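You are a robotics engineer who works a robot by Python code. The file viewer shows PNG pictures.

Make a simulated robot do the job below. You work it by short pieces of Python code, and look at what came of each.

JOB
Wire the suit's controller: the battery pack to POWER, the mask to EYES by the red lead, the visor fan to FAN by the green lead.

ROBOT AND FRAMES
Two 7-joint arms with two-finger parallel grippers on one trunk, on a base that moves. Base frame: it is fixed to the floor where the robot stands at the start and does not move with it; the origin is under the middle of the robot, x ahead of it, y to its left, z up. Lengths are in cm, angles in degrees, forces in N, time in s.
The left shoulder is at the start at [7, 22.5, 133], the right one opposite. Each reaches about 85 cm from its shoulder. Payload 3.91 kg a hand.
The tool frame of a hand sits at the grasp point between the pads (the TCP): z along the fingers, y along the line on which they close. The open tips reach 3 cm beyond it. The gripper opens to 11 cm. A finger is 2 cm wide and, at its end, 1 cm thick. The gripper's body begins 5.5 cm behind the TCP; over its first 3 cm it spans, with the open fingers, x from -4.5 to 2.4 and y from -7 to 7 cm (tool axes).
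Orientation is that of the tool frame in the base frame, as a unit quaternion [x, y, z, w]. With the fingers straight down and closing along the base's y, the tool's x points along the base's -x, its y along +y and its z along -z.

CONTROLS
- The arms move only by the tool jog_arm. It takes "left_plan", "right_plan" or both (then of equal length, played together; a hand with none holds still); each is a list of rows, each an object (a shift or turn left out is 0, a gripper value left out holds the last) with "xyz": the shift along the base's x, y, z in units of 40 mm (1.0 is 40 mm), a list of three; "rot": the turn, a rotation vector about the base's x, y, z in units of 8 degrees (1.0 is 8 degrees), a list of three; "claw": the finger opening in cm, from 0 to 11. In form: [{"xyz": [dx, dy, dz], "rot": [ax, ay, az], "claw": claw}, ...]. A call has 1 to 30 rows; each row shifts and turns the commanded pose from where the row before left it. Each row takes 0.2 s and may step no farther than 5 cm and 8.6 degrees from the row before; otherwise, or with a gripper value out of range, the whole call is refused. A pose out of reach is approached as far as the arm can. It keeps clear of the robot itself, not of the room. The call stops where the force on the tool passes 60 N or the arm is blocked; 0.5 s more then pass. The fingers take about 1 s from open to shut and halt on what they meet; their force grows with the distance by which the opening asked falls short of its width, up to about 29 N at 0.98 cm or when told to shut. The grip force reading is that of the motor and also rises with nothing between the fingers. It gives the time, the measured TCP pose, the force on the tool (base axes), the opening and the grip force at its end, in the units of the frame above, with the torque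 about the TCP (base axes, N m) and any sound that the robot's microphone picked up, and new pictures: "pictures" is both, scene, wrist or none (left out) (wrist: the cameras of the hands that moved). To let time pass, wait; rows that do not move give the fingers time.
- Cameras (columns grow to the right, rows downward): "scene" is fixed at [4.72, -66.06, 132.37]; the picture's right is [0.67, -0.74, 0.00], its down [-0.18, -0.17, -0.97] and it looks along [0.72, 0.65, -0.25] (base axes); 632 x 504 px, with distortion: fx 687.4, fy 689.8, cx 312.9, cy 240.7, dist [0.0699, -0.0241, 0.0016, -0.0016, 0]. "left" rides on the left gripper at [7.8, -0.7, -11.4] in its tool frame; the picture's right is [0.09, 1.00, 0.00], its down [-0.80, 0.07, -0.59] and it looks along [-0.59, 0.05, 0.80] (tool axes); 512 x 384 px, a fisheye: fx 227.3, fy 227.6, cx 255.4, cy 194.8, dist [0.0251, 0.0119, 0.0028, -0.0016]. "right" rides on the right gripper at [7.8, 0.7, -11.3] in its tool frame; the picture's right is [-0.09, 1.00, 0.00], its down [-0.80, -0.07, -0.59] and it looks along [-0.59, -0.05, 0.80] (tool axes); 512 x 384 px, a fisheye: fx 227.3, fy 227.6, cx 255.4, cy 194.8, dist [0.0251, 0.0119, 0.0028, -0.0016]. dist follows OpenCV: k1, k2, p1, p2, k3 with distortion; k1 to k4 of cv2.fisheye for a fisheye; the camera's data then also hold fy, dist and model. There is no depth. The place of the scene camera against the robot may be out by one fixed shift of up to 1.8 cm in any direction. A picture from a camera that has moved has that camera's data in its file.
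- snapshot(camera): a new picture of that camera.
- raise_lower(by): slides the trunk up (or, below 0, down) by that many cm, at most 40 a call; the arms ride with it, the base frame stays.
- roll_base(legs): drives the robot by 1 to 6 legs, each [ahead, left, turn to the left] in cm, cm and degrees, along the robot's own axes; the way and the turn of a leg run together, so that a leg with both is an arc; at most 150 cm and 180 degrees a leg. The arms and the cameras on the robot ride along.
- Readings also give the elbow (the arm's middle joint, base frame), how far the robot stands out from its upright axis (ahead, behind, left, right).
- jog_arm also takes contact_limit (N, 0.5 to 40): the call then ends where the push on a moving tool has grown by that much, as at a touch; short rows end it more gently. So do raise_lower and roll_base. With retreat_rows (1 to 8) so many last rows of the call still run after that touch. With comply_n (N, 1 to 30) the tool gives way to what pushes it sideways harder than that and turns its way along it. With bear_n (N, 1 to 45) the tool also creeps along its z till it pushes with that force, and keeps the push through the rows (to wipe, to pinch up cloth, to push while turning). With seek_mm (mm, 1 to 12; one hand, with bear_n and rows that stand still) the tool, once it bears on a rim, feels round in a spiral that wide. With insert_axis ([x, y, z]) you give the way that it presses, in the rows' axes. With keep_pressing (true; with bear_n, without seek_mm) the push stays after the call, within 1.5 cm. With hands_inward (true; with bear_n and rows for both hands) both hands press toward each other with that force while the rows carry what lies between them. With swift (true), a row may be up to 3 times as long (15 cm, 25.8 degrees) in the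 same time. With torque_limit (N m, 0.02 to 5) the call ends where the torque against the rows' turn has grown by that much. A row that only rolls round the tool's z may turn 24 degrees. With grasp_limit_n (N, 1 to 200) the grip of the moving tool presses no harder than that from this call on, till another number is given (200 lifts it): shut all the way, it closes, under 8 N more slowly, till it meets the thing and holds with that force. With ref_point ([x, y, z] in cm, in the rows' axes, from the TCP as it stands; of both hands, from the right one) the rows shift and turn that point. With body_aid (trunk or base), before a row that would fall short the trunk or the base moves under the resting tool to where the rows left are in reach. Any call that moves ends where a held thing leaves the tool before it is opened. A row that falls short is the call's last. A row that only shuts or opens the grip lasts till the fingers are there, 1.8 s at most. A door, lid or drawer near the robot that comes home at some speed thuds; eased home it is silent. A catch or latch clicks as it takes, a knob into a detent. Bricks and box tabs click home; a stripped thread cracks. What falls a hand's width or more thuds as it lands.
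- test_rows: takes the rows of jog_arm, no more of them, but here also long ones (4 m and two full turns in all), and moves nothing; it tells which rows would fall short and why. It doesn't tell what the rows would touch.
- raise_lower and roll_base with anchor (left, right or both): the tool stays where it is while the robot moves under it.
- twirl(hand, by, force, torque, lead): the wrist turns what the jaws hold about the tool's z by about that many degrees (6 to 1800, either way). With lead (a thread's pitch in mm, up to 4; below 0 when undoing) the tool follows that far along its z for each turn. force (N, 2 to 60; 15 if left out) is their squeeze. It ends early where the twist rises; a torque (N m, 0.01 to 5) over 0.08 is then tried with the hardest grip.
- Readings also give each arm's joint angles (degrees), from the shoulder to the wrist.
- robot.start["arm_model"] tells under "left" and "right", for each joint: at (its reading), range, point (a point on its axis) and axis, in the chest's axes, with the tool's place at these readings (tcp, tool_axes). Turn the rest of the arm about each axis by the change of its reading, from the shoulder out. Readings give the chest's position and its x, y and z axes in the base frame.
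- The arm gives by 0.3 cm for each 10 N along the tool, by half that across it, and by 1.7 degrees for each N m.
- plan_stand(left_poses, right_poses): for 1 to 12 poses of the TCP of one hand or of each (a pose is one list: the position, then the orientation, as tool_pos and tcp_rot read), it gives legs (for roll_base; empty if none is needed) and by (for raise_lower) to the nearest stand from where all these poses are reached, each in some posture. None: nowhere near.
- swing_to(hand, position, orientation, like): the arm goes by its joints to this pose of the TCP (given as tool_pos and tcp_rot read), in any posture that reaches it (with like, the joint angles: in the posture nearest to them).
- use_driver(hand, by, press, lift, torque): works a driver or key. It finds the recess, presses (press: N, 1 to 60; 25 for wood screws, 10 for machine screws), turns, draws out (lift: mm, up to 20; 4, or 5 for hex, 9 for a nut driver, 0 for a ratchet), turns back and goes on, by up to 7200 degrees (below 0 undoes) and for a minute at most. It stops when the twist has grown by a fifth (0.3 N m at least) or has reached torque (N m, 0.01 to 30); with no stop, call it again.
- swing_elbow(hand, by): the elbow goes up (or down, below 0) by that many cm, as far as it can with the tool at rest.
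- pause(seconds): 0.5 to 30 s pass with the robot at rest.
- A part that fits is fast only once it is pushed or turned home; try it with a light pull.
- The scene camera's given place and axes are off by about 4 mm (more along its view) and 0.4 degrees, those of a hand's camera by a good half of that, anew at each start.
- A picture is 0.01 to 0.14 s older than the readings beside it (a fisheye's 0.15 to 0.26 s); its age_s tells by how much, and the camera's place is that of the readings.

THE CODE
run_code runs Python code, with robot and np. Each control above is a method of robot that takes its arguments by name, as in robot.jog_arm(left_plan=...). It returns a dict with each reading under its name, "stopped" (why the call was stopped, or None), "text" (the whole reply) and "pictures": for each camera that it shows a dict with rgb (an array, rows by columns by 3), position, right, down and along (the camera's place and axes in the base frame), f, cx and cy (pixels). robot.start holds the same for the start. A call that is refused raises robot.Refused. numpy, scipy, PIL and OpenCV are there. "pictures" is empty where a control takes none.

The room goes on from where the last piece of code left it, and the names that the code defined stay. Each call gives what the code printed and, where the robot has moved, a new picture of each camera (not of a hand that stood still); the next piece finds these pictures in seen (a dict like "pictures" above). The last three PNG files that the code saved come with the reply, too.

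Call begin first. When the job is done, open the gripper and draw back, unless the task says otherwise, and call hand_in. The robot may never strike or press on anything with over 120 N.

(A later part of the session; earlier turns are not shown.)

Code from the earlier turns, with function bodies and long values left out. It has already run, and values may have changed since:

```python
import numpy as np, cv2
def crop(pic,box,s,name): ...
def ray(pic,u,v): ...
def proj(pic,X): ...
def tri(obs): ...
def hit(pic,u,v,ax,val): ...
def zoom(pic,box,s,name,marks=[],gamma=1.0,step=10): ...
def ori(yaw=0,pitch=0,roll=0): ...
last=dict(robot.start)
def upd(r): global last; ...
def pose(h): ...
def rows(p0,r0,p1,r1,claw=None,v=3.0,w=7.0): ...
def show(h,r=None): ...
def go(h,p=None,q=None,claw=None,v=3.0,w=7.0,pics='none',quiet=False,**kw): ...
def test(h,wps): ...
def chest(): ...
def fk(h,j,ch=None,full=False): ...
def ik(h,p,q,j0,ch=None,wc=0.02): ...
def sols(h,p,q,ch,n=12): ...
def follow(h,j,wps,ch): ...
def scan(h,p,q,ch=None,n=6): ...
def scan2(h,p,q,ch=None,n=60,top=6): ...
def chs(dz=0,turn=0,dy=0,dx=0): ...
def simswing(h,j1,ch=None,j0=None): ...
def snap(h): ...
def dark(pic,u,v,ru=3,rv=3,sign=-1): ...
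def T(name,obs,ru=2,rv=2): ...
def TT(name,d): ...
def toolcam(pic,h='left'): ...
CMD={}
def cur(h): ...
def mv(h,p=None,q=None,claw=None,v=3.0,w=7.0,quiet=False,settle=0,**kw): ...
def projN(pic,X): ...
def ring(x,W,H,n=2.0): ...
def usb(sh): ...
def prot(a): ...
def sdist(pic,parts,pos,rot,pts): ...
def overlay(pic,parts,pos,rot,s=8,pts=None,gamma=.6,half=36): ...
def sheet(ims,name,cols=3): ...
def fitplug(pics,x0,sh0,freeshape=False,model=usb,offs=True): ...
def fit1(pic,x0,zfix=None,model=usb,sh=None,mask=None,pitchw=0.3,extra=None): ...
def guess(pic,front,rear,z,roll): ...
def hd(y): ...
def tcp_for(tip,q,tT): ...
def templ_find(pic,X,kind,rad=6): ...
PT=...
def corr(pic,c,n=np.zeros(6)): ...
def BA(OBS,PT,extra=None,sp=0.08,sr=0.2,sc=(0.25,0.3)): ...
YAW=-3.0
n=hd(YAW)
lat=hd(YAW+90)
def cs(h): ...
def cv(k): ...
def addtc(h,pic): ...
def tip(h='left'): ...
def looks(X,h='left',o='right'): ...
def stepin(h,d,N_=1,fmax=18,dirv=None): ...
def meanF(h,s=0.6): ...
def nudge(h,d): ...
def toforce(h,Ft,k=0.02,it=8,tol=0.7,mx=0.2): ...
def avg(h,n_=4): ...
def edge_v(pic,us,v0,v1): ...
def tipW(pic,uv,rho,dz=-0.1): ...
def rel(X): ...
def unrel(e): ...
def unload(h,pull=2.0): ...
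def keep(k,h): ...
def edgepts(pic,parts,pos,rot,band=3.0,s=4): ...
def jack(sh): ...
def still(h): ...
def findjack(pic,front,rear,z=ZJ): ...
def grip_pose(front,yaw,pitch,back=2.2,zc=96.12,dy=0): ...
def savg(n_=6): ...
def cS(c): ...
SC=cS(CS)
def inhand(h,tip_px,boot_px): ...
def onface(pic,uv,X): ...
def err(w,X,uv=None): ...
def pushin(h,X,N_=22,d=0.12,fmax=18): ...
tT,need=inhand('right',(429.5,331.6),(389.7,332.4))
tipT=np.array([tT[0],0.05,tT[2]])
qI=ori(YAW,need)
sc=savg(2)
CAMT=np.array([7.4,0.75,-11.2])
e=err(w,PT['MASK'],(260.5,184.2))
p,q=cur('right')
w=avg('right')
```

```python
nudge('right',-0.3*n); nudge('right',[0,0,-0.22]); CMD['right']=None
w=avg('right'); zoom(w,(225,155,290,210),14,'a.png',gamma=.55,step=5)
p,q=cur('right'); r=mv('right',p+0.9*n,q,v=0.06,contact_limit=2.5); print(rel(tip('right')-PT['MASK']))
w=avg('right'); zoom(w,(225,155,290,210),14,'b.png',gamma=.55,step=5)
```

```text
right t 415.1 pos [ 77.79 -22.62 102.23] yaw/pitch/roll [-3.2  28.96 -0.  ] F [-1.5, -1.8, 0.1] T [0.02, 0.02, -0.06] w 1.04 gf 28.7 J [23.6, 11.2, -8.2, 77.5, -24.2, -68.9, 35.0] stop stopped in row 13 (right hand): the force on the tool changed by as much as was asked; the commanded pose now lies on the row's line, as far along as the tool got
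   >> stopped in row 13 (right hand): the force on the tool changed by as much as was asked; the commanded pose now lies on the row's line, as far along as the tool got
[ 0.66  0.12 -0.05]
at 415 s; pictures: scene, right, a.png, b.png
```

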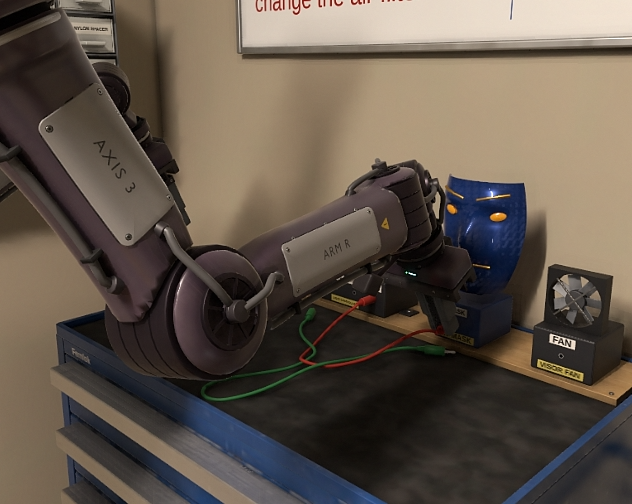

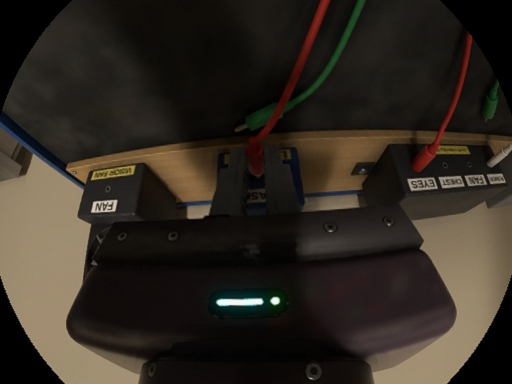

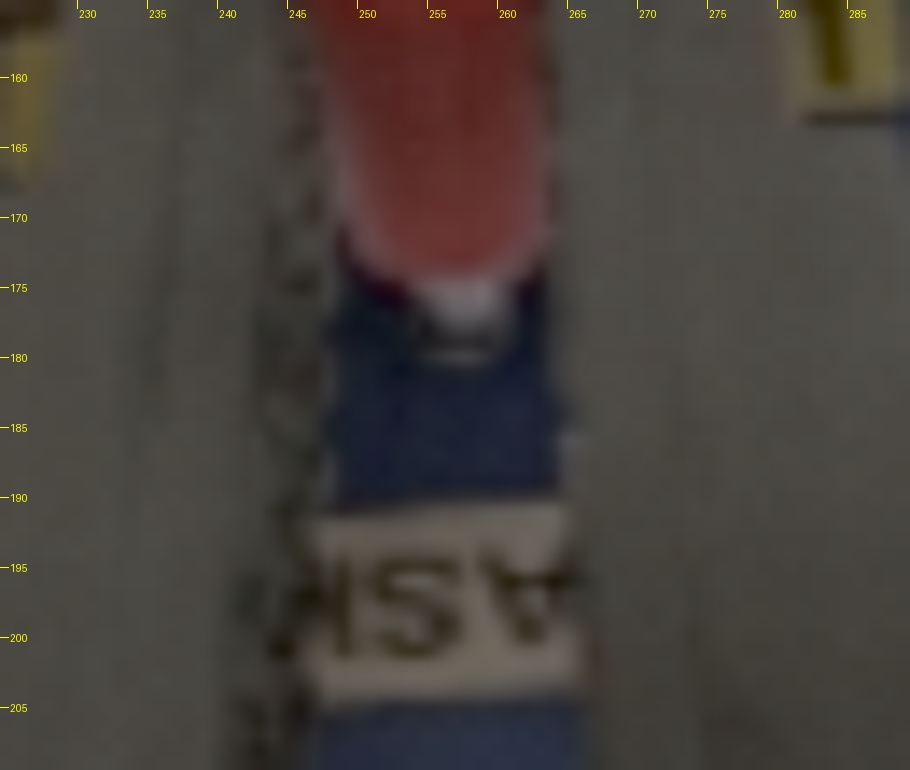

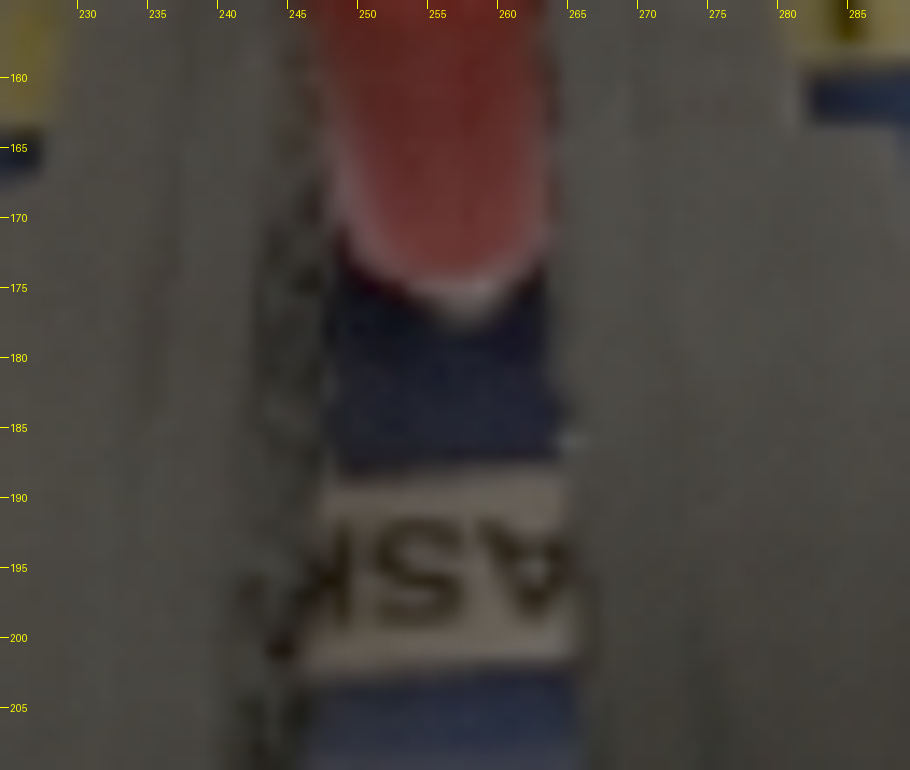

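```python
def pushin(h,X,N_=22,d=0.12,fmax=17):
    F=np.array(last[h+'_force'])
    for i in range(N_):
        fl=F-(F@n)*n; c=np.clip(0.012*fl,-0.04,0.04)*(np.abs(fl)>1.2)
        r=nudge(h,d*n+c); F=np.array(last[h+'_force'])
        print(rel(tip(h)-X),'F',F,'T',last[h+'_wrist_torque'],'w',last[h+'_grip_width'],r['stopped'] or '',[l for l in r['text'].split('\n') if 'sound' in l.lower() or 'click' in l.lower()] or '')
        if -F@n>fmax or r['stopped']: break
    CMD[h]=None
pushin('right',PT['MASK'],18)
w=avg('right'); zoom(w,(220,135,295,215),12,'a.png',gamma=.55,step=5)
```

```text
[ 0.7   0.11 -0.06] F [-2.6 -1.9  0.3] T [-0.07, 0.01, -0.11] w 1.04  
[ 0.7   0.14 -0.04] F [-4.1 -1.6  0.4] T [-0.05, 0.1, -0.07] w 1.04  
[ 0.91  0.14 -0.12] F [-2.8 -2.3  1.4] T [-0.04, 0.02, -0.09] w 1.04  
[0.98 0.13 0.03] F [-3.9 -1.3  0.7] T [-0.01, 0.03, -0.05] w 1.04  
[ 0.88  0.2  -0.14] F [-5.4 -0.1  1.5] T [0.0, 0.09, -0.02] w 1.04  
[1.03 0.17 0.07] F [-6.3 -0.4  1.4] T [-0.04, 0.12, -0.01] w 1.04  
[1.07 0.17 0.07] F [-8.3 -1.5  2.6] T [-0.05, 0.06, -0.05] w 1.04  
[ 1.19  0.2  -0.13] F [-8.9 -0.1  1. ] T [0.01, 0.2, -0.02] w 1.04  
[ 1.23  0.19 -0.14] F [-9.9  1.8  2.6] T [0.04, 0.21, 0.05] w 1.04  
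[ 1.64  0.07 -0.11] F [-7.6  1.3  0.7] T [0.03, 0.18, 0.04] w 1.04  
[ 1.68  0.08 -0.11] F [-8.5  1.3 -0.7] T [0.02, 0.19, 0.05] w 1.04  
[ 1.63  0.07 -0.07] F [-11.    1.5   0.2] T [0.06, 0.26, 0.03] w 1.04  
[ 1.62  0.07 -0.08] F [-15.    0.6   1.1] T [0.01, 0.27, -0.02] w 1.04  
[ 1.63  0.07 -0.07] F [-15.8   2.2   0.7] T [0.05, 0.31, 0.0] w 1.04  
[ 1.63  0.07 -0.08] F [-18.4   1.4   1.1] T [0.05, 0.32, 0.01] w 1.04
at 429 s; pictures: scene, right, a.png
```

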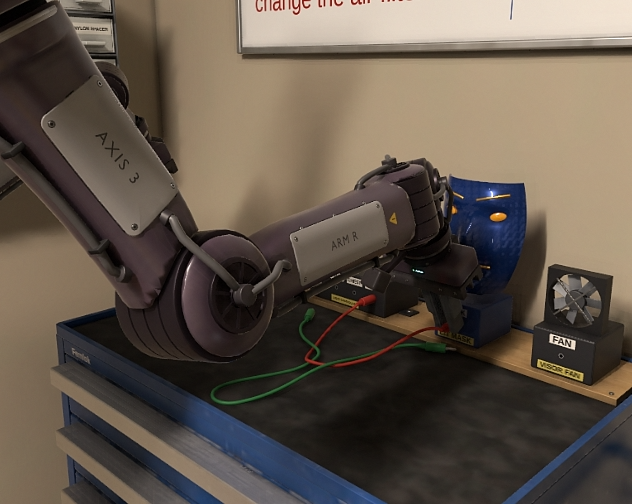

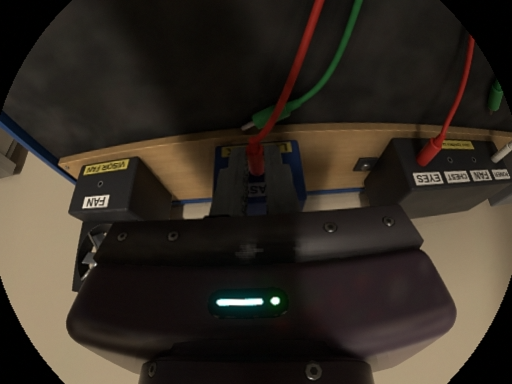

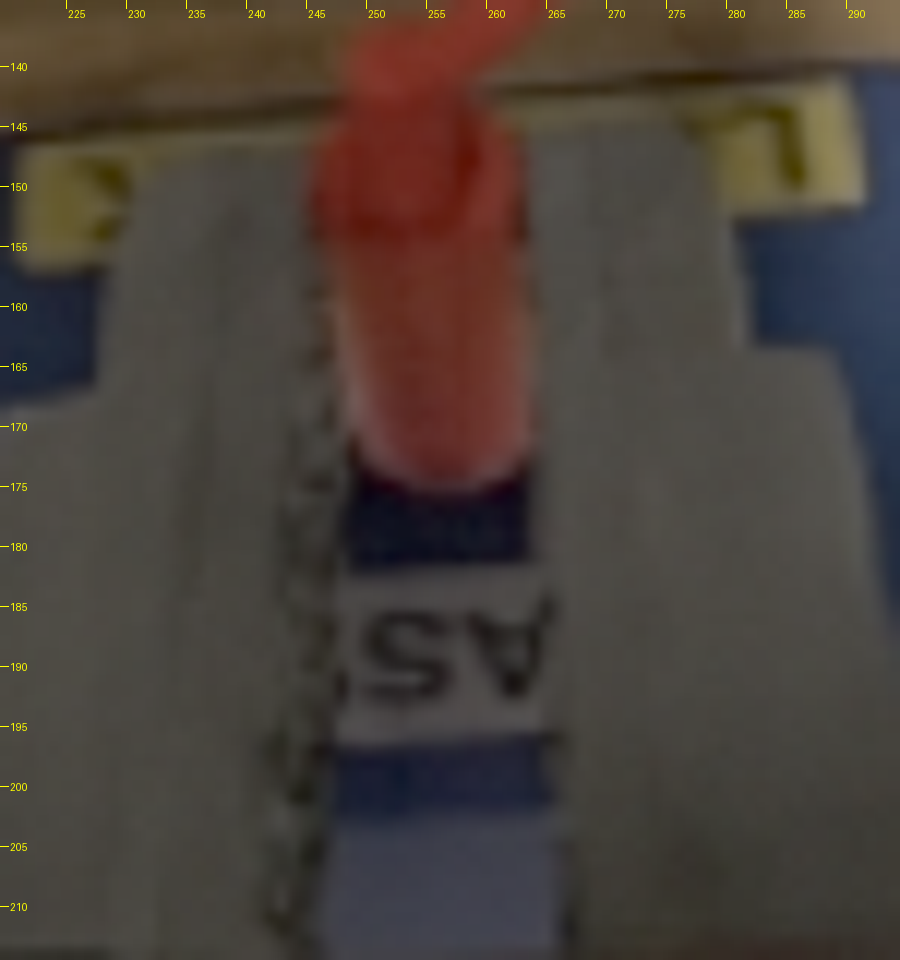

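```python
unload('right')
mv('right',claw=2.6,settle=4)
p,q=cur('right'); mv('right',p+[-1.8,0,2.0],q,v=0.7,contact_limit=4)
p,q=cur('right'); mv('right',p+[-2.5,0,2.0],q,v=1)
mv('right',(74,-21,106.5),ori(-10,15),v=1.5,claw=8,settle=3)
w=still('right'); zoom(w,(120,30,460,210),4,'a.png',gamma=.6)
sc=savg(3); zoom(sc,(290,260,490,390),6,'b.png',gamma=.6)
```

```text
tip [ 82.98 -22.91  99.65] F [-18.4   2.3   2. ]
   tip [ 82.98 -22.9   99.66] F [-12.7   1.4   0.4]
   tip [ 82.98 -22.91  99.67] F [-9.7  0.7  2.1]
   tip [ 82.98 -22.91  99.66] F [-6.4 -0.4 -0.7]
   tip [ 82.98 -22.92  99.66] F [-2.1  1.4 -3. ]
   tip [ 82.97 -22.91  99.65] F [ 1.7  2.2 -3.2]
   tip [ 82.98 -22.91  99.67] F [ 3.   0.8 -1.6]
   tip [ 82.98 -22.91  99.66] F [ 0.   1.2 -0.3]
right t 440.6 pos [ 78.73 -22.81 102.19] yaw/pitch/roll [-2.89 29.21  0.28] F [-0.4, -0.5, 0.4] T [0.0, -0.03, -0.01] w 2.57 gf 0.1 J [25.3, 10.9, -7.9, 74.8, -24.3, -67.5, 34.1] stop None
right t 442.2 pos [ 76.83 -22.78 104.32] yaw/pitch/roll [-2.64 29.18  0.33] F [0.4, 0.9, 1.3] T [-0.01, 0.0, 0.03] w 2.57 gf 0.0 J [22.0, 9.8, -4.7, 82.2, -27.1, -72.2, 34.6] stop None
right t 443.6 pos [ 74.28 -22.73 106.15] yaw/pitch/roll [-2.75 29.32  0.36] F [0.1, 0.1, 0.3] T [0.0, -0.01, 0.0] w 2.57 gf 0.0 J [18.0, 7.9, -1.0, 90.4, -30.1, -77.2, 34.7] stop None
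right t 444.8 pos [ 73.9  -20.82 106.63] yaw/pitch/roll [-10.01  15.27  -0.4 ] F [-0.7, 0.3, -0.3] T [-0.05, 0.03, -0.01] w 7.98 gf 0.2 J [26.1, 1.5, -0.4, 82.3, -27.2, -93.7, 37.0] stop None
at 445 s; pictures: scene, right, a.png, b.png
```

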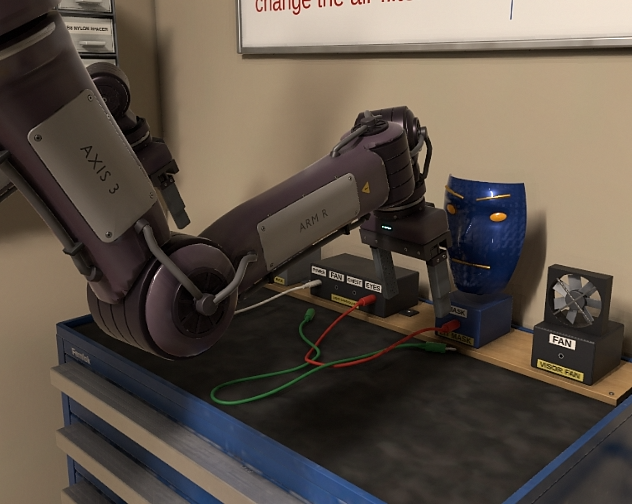

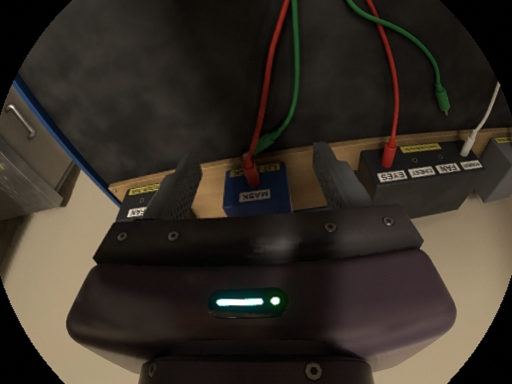

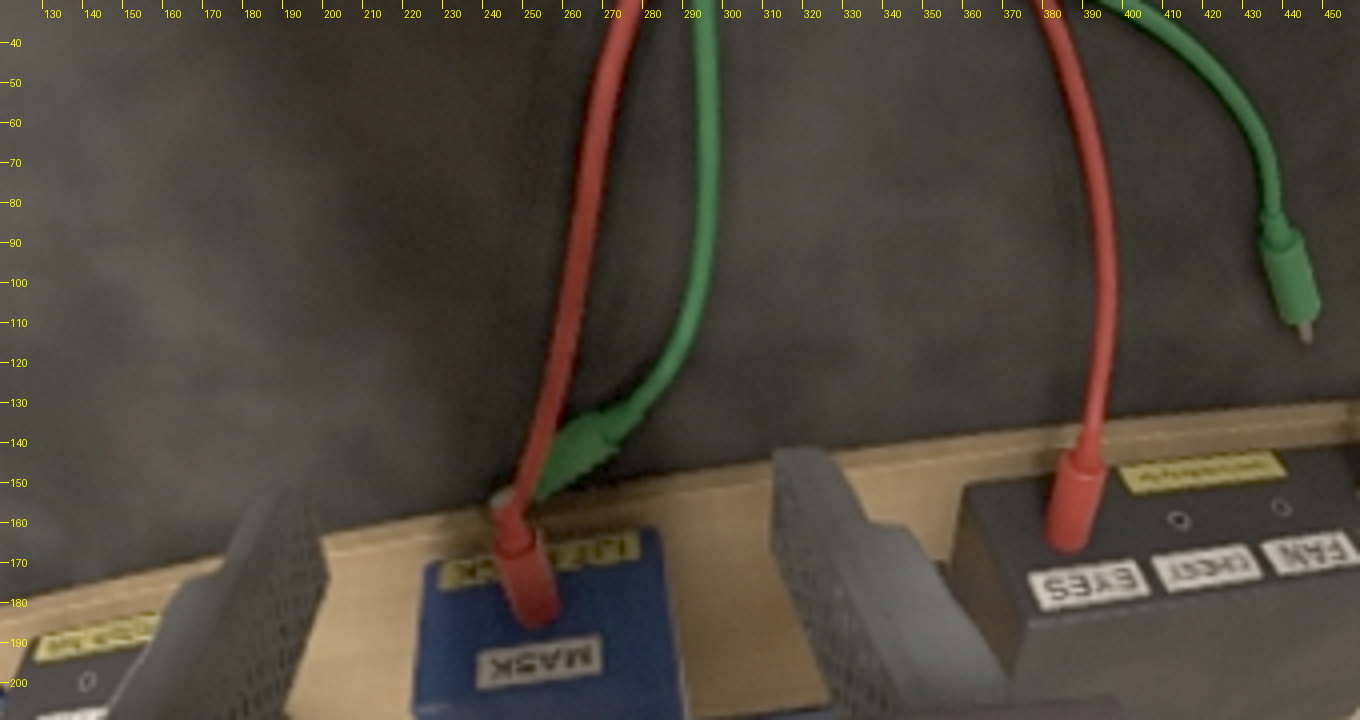

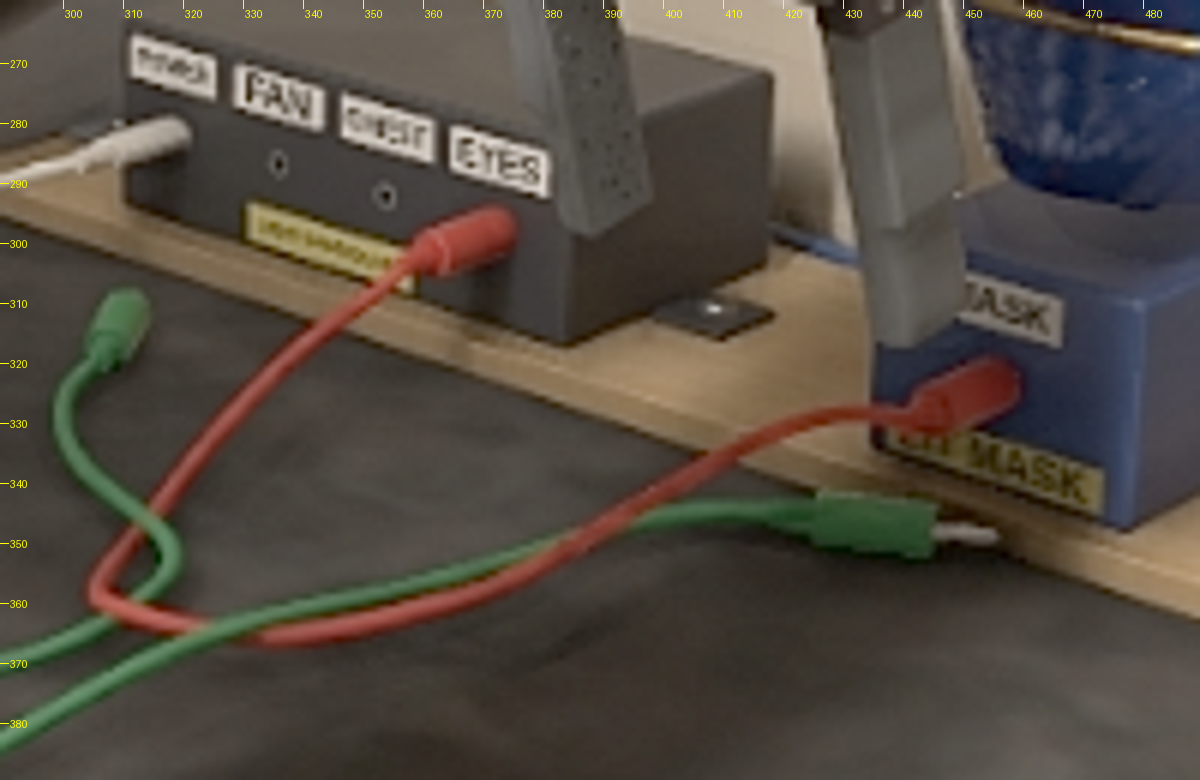

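```python
xg1,im=findjack(w,(443.5,107),(438,89))
pG,qG=grip_pose(xg1,xg1[3],17,back=2.35); print(pG)
mv('right',(72,-10,107),ori(0,17),v=2,claw=3)
mv('right',pG+[0,0,2.5],qG,claw=2.8,v=1.5,settle=3)
w=still('right'); zoom(w,(180,80,340,205),7,'a.png',[xg1[:3]],gamma=.7)
```

```text
fit [78.03  0.22 96.62 31.49 -0.33 -0.01] med 0.12 177
[76.09 -0.97 99.28]
right t 447.0 pos [ 72.01 -10.05 107.01] yaw/pitch/roll [-0.17 17.49 -0.32] F [-0.5, -0.2, -0.1] T [0.02, -0.01, -0.01] w 3.01 gf 0.1 J [24.0, -2.3, -12.3, 85.7, -26.5, -92.9, 39.1] stop None
right t 449.6 pos [ 75.96  -0.66 101.72] yaw/pitch/roll [31.19 17.13 -0.24] F [0.3, 0.1, -0.4] T [0.03, 0.02, 0.02] w 2.82 gf 0.1 J [36.6, -7.0, -16.9, 58.2, -34.0, -75.7, 21.5] stop None
at 450 s; pictures: scene, right, a.png
```

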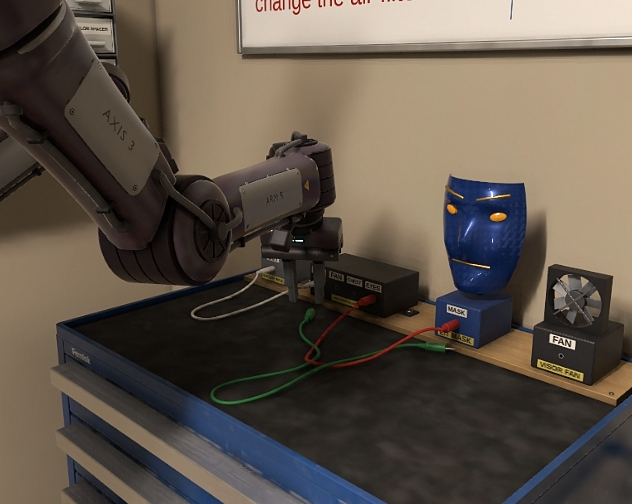

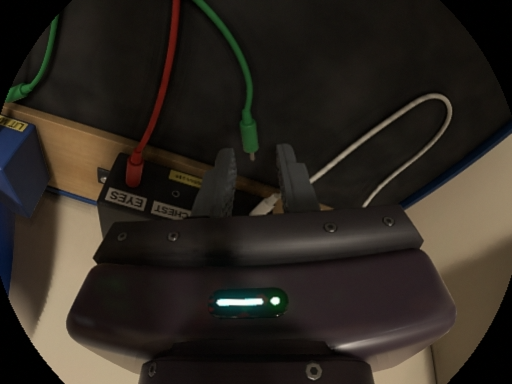

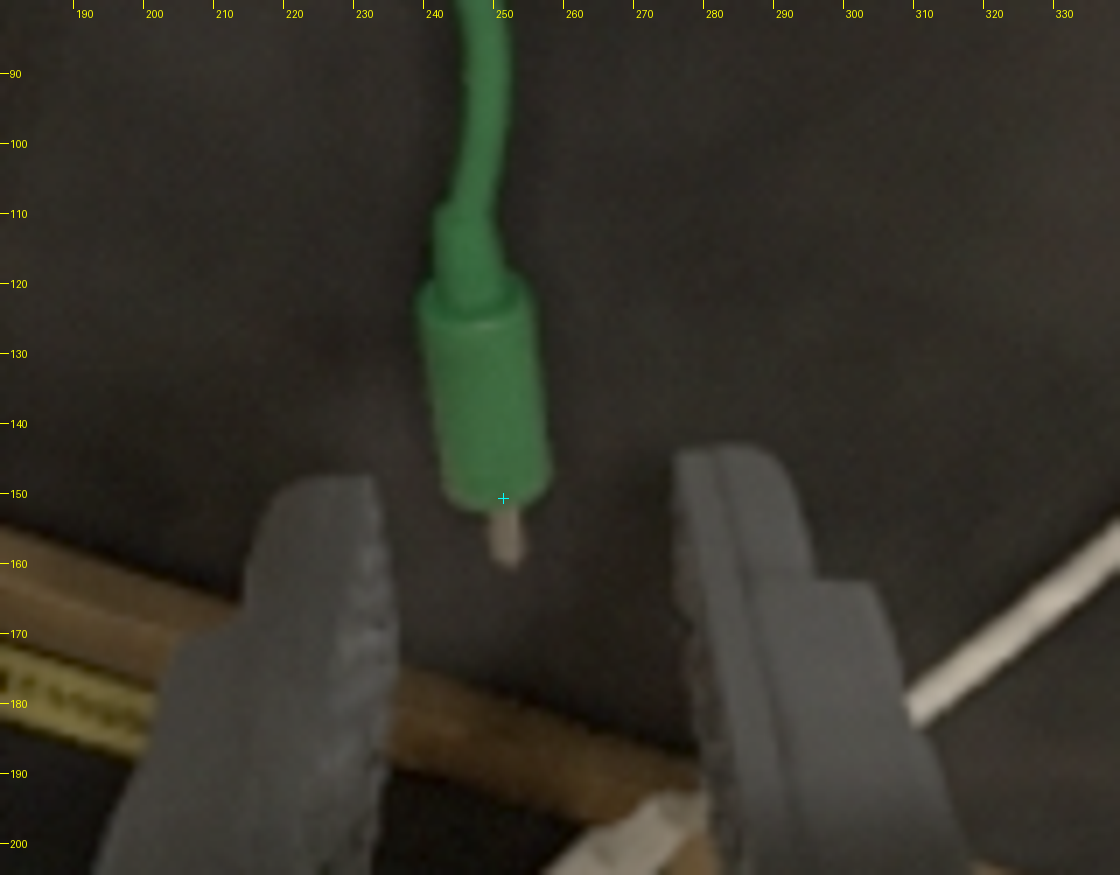

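```python
xg1,im=findjack(w,(250.7,147.5),(247.3,121.5))
pG,qG=grip_pose(xg1,xg1[3],17,back=2.35); print(pG)
mv('right',pG+[0,0,2.0],qG,claw=2.5,settle=2)
r=mv('right',pG,qG,v=0.25,contact_limit=2.5,settle=2)
w=still('right'); zoom(w,(200,115,310,205),8,'a.png',gamma=.7)
mv('right',claw=0,settle=3,grasp_limit_n=7); mv('right',claw=0,settle=3,grasp_limit_n=200)
p,q=cur('right'); mv('right',p+[-0.8,-0.5,3.2],q,v=1)
mv('right',(75,-2.5,103),ori(-38,17),v=1,w=5,settle=2)
w=still('right'); sc=savg(); p,q=pose('right'); u,v=proj(SC,p+q.apply([0,0,3])).astype(int); zoom(sc,(u-28,v-18,u+28,v+18),20,'b.png',gamma=.6,step=5)
zoom(w,(200,115,310,205),8,'c.png',gamma=.6)
```

```text
fit [77.83  0.04 96.5  31.25  0.51  0.05] med 0.17 257
[75.89 -1.13 99.28]
right t 451.3 pos [ 75.81  -0.85 101.35] yaw/pitch/roll [31.17 17.   -0.32] F [0.0, -0.2, -0.5] T [-0.03, 0.02, 0.02] w 2.52 gf 0.1 J [36.1, -6.6, -17.1, 58.4, -33.9, -75.3, 21.5] stop None
right t 453.5 pos [75.86 -0.9  99.32] yaw/pitch/roll [31.17 17.   -0.32] F [-0.2, 0.0, -0.5] T [-0.01, 0.0, -0.04] w 2.52 gf 0.0 J [36.2, -5.8, -19.1, 55.5, -32.0, -71.8, 20.9] stop None
right t 456.2 pos [75.86 -0.88 99.32] yaw/pitch/roll [31.19 17.13 -0.24] F [0.1, -0.1, 0.0] T [0.02, 0.02, 0.0] w 1.13 gf 11.9 J [36.2, -5.9, -18.9, 55.5, -32.1, -71.8, 20.8] stop None
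right t 457.1 pos [75.87 -0.83 99.3 ] yaw/pitch/roll [31.17 17.   -0.32] F [0.0, 1.0, -0.5] T [0.01, -0.06, 0.01] w 1.06 gf 28.5 J [36.4, -6.0, -19.0, 55.2, -32.0, -71.8, 20.8] stop None
right t 458.3 pos [ 75.01  -1.39 102.39] yaw/pitch/roll [31.15 16.87 -0.29] F [0.5, 0.1, 0.7] T [0.01, 0.02, 0.01] w 1.06 gf 29.1 J [34.1, -7.0, -14.8, 63.0, -36.0, -78.7, 21.9] stop None
right t 461.5 pos [ 74.92  -2.26 103.12] yaw/pitch/roll [-38.17  17.32  -0.1 ] F [0.3, 0.0, 0.0] T [-0.01, 0.0, 0.02] w 1.06 gf 28.8 J [38.5, -6.9, -35.0, 59.5, 6.6, -89.6, 64.5] stop None
at 462 s; pictures: scene, right, a.png, b.png, c.png
```

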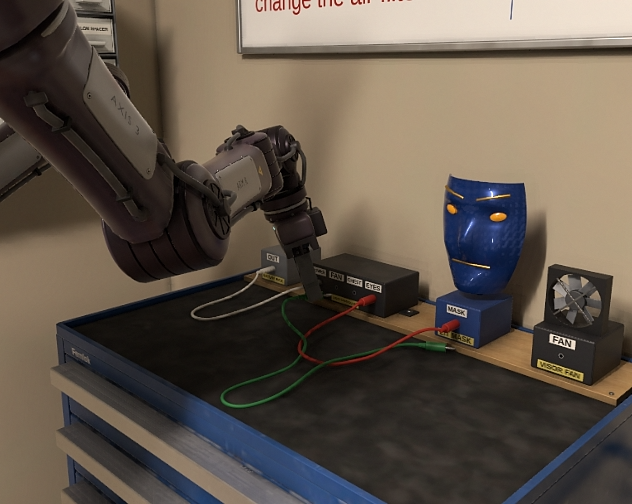

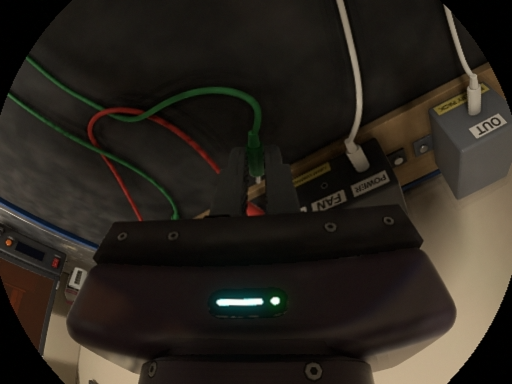

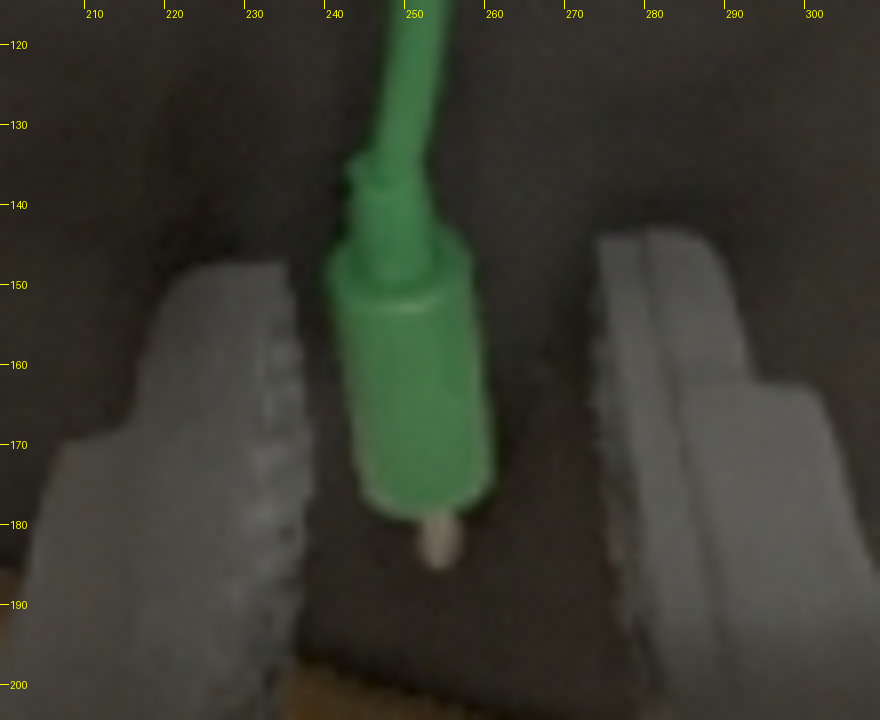

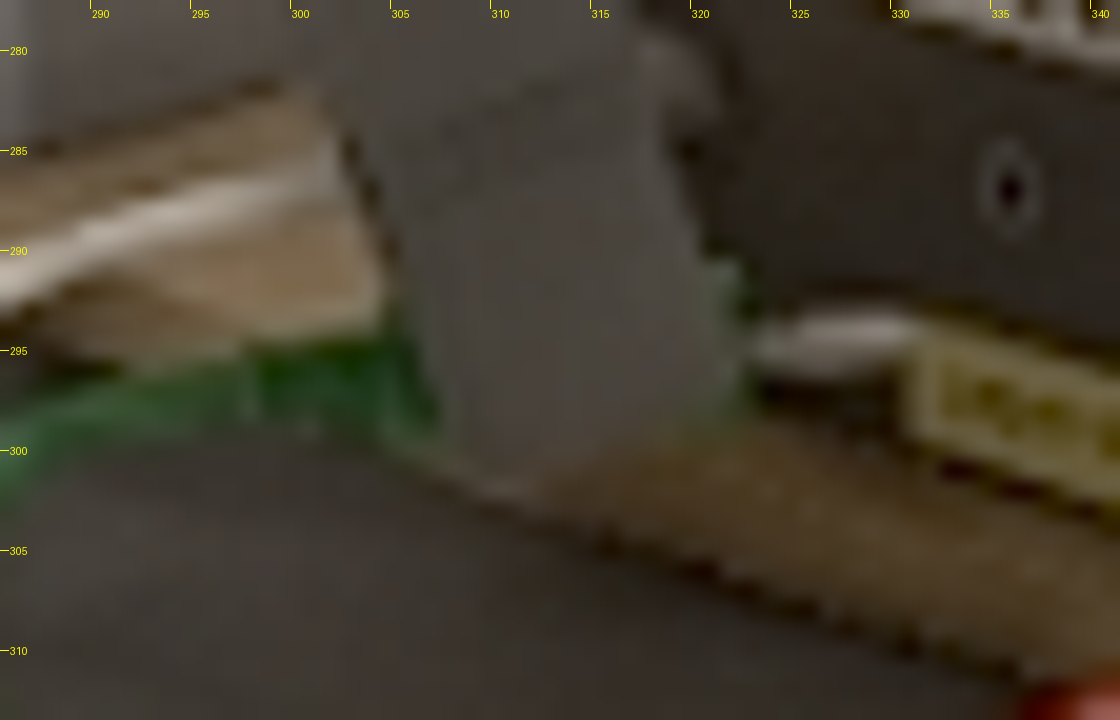

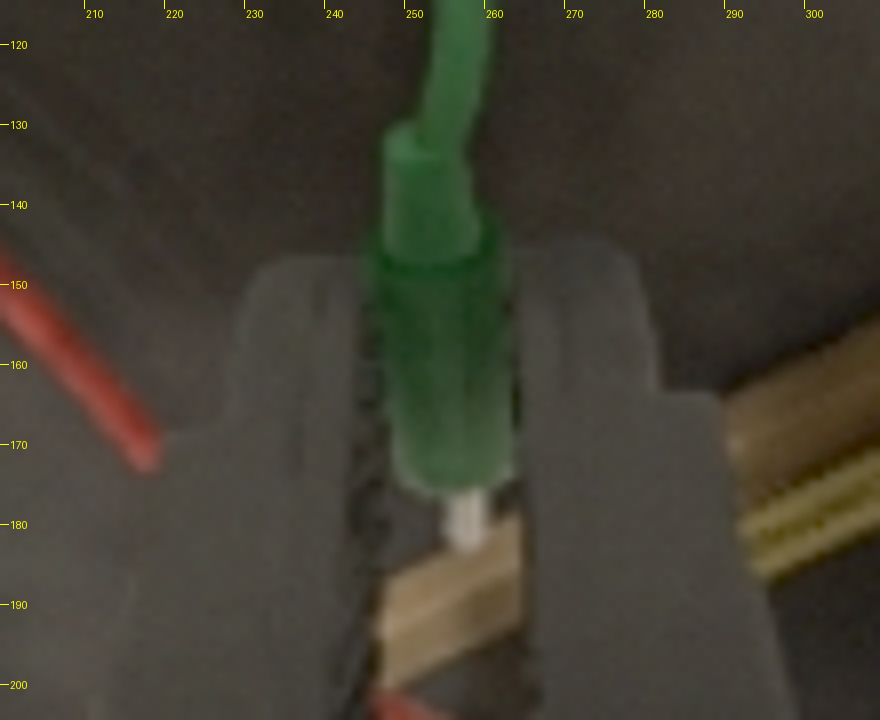

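```python
tT,need=inhand('right',(331.5,294),(298,296.9))
tipT=np.array([tT[0],0.05,tT[2]]); qI=ori(YAW,need)
mv('right',tcp_for(PT['FAN']-3*n,qI,tipT),qI,v=1,w=4)
r=mv('right',tcp_for(PT['FAN']-0.9*n,qI,tipT),qI,v=0.3,contact_limit=3,settle=2)
upd(robot.pause(seconds=.5)); w=avg('right'); zoom(w,(225,160,290,215),14,'a.png',[PT['FAN']],gamma=.55,step=5)
print(rel(tip('right')-PT['FAN']))
```

```text
tip [-2.48  0.    3.52] boot [ 2.31 -0.    2.2 ] len 4.970760366683688 hand pitch for level 15.3893991104456
right t 465.1 pos [ 76.12  -0.56 102.32] yaw/pitch/roll [-3.27 15.65 -0.24] F [0.2, 0.1, -0.5] T [-0.01, -0.02, -0.01] w 1.06 gf 29.0 J [37.3, -7.8, -26.0, 58.9, -12.2, -81.8, 42.1] stop None
right t 467.3 pos [ 78.11  -0.69 102.64] yaw/pitch/roll [-3.27 15.65 -0.24] F [-0.4, 0.6, 0.0] T [0.01, 0.0, 0.0] w 1.06 gf 28.6 J [42.4, -8.6, -25.2, 51.1, -15.7, -78.6, 44.8] stop None
[-1.17  0.15  0.28]
at 468 s; pictures: scene, right, a.png
```

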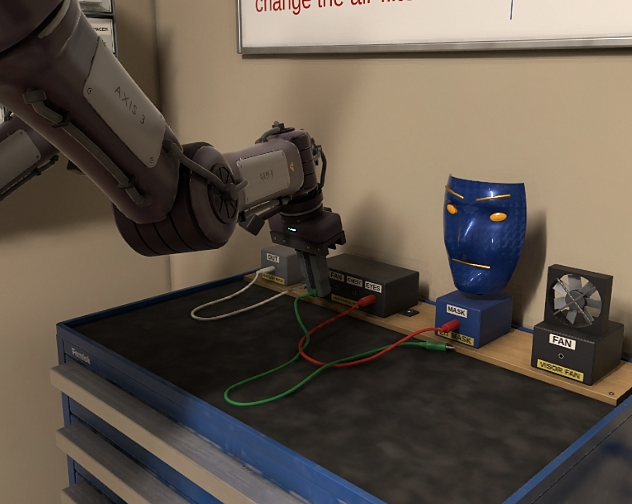

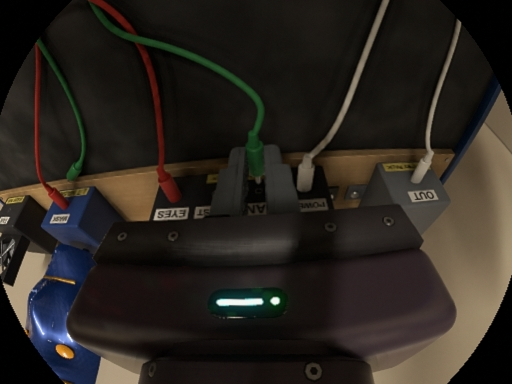

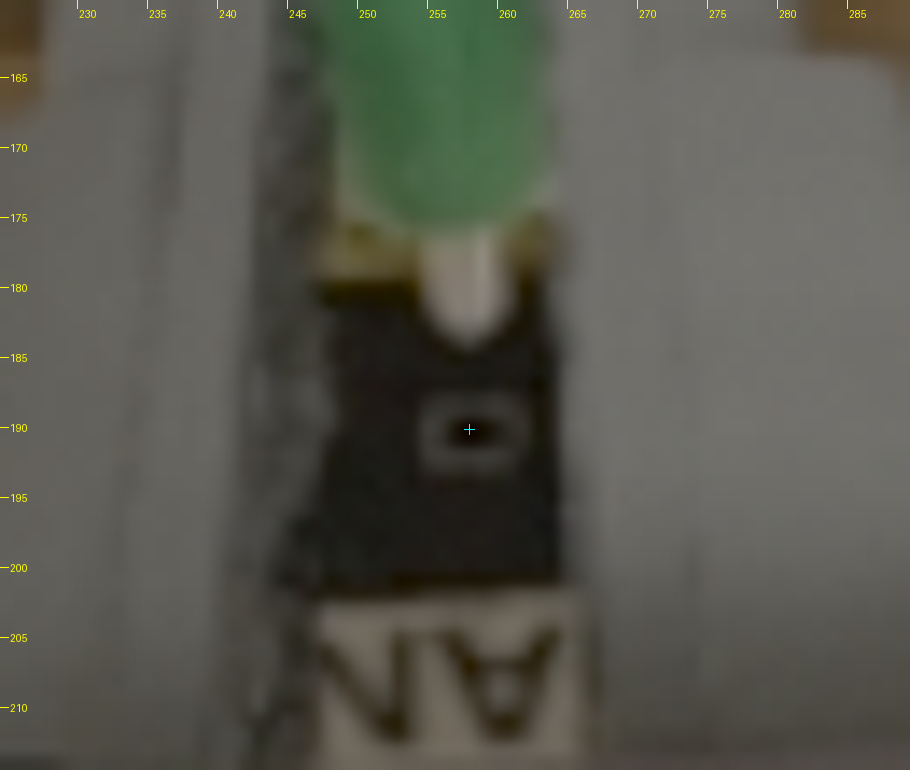

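```python
p,q=cur('right'); mv('right',p+0.5*n+[0,0,-0.1],q,v=0.2,settle=2)
w=avg('right'); zoom(w,(225,160,290,215),14,'a.png',gamma=.55,step=5)
p,q=cur('right'); r=mv('right',p+1.2*n,q,v=0.06,contact_limit=2.5); print(rel(tip('right')-PT['FAN']))
w=avg('right'); zoom(w,(225,160,290,215),14,'b.png',gamma=.55,step=5)
```

```text
right t 468.9 pos [ 78.7   -0.85 102.33] yaw/pitch/roll [-3.27 15.65 -0.24] F [-0.9, -0.5, -0.7] T [0.0, 0.01, -0.04] w 1.06 gf 28.8 J [43.6, -8.9, -25.1, 48.7, -15.4, -77.5, 44.3] stop None
right t 472.6 pos [ 79.5   -0.71 102.37] yaw/pitch/roll [-3.27 15.65 -0.24] F [-0.5, -0.5, 0.5] T [-0.03, 0.02, -0.02] w 1.06 gf 28.4 J [45.5, -9.5, -24.9, 45.5, -14.9, -76.3, 43.8] stop stopped in row 16 (right hand): the force on the tool changed by as much as was asked; the commanded pose now lies on the row's line, as far along as the tool got
   >> stopped in row 16 (right hand): the force on the tool changed by as much as was asked; the commanded pose now lies on the row's line, as far along as the tool got
[0.22 0.21 0.02]
at 473 s; pictures: scene, right, a.png, b.png
```

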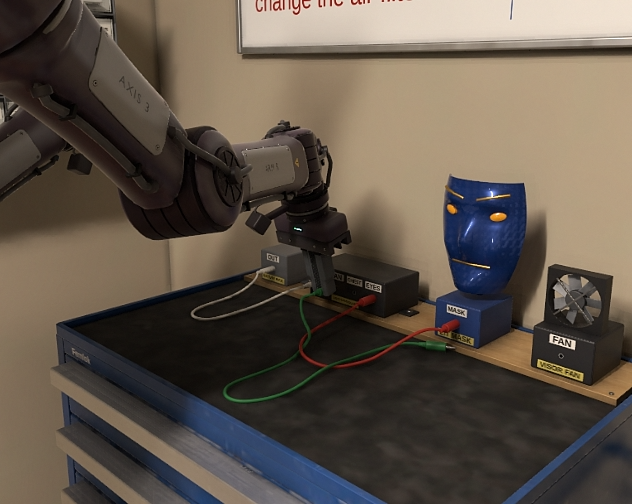

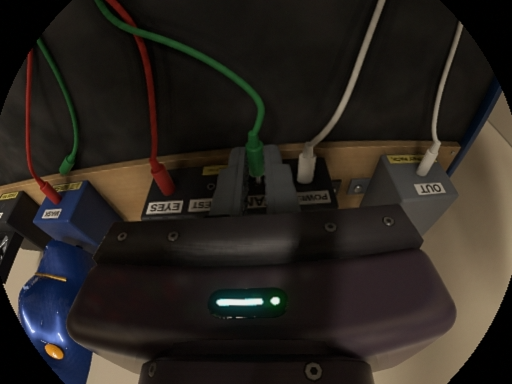

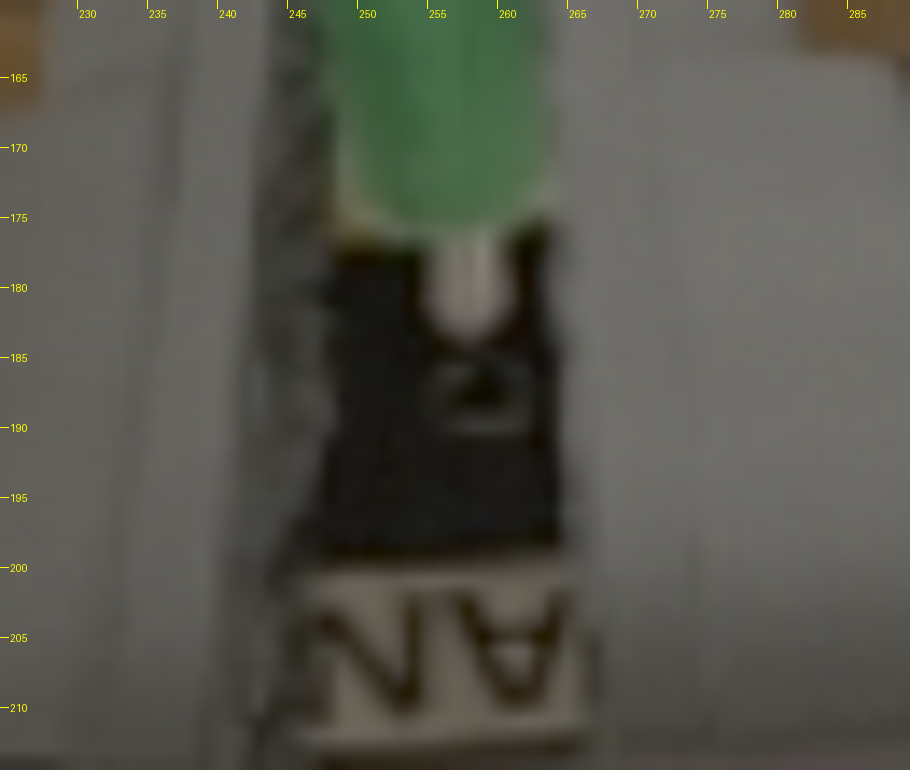

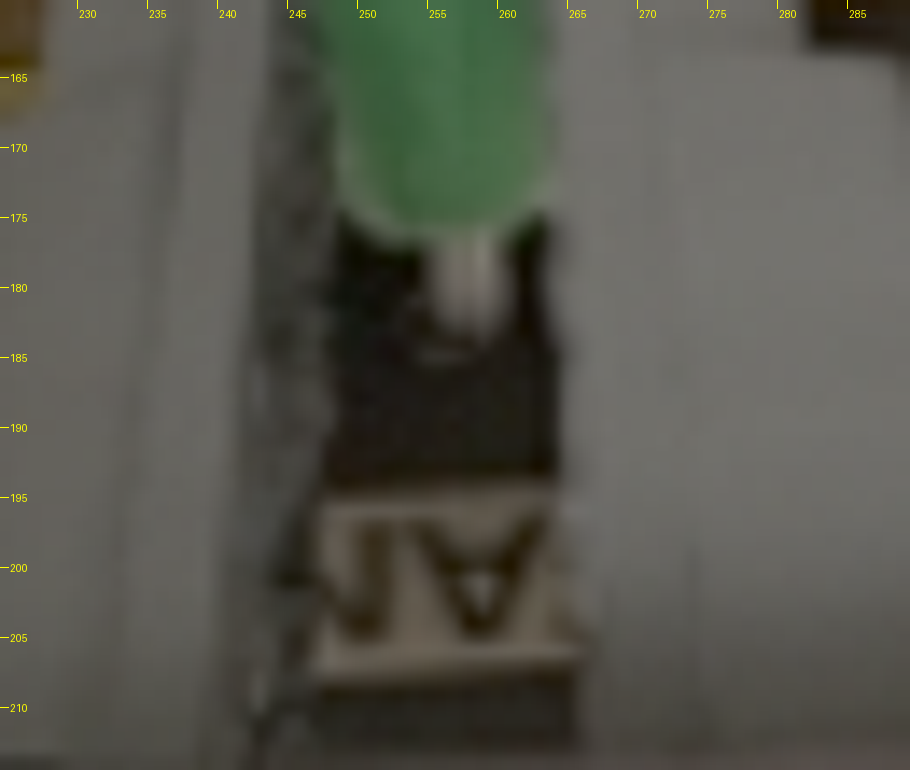

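```python
nudge('right',-0.12*n); nudge('right',-0.14*lat); CMD['right']=None
w=avg('right'); zoom(w,(225,160,290,215),14,'a.png',gamma=.55,step=5)
pushin('right',PT['FAN'],5,fmax=5)
w=avg('right'); zoom(w,(225,160,290,215),14,'b.png',gamma=.55,step=5)
```

```text
[ 0.16  0.21 -0.  ] F [ 0.6  0.7 -0.1] T [-0.02, 0.01, -0.01] w 1.06  
[0.2  0.15 0.21] F [-1.5 -1.   2.6] T [-0.05, -0.02, 0.02] w 1.06  
[0.33 0.07 0.04] F [-2.5 -1.5  0.2] T [-0.02, 0.05, -0.02] w 1.06  
[0.45 0.16 0.04] F [-3.9 -1.   2.1] T [-0.02, 0.07, -0.05] w 1.06  
[0.62 0.05 0.03] F [-1.6 -0.4 -0.6] T [0.0, 0.05, 0.01] w 1.06
at 479 s; pictures: scene, right, a.png, b.png
```

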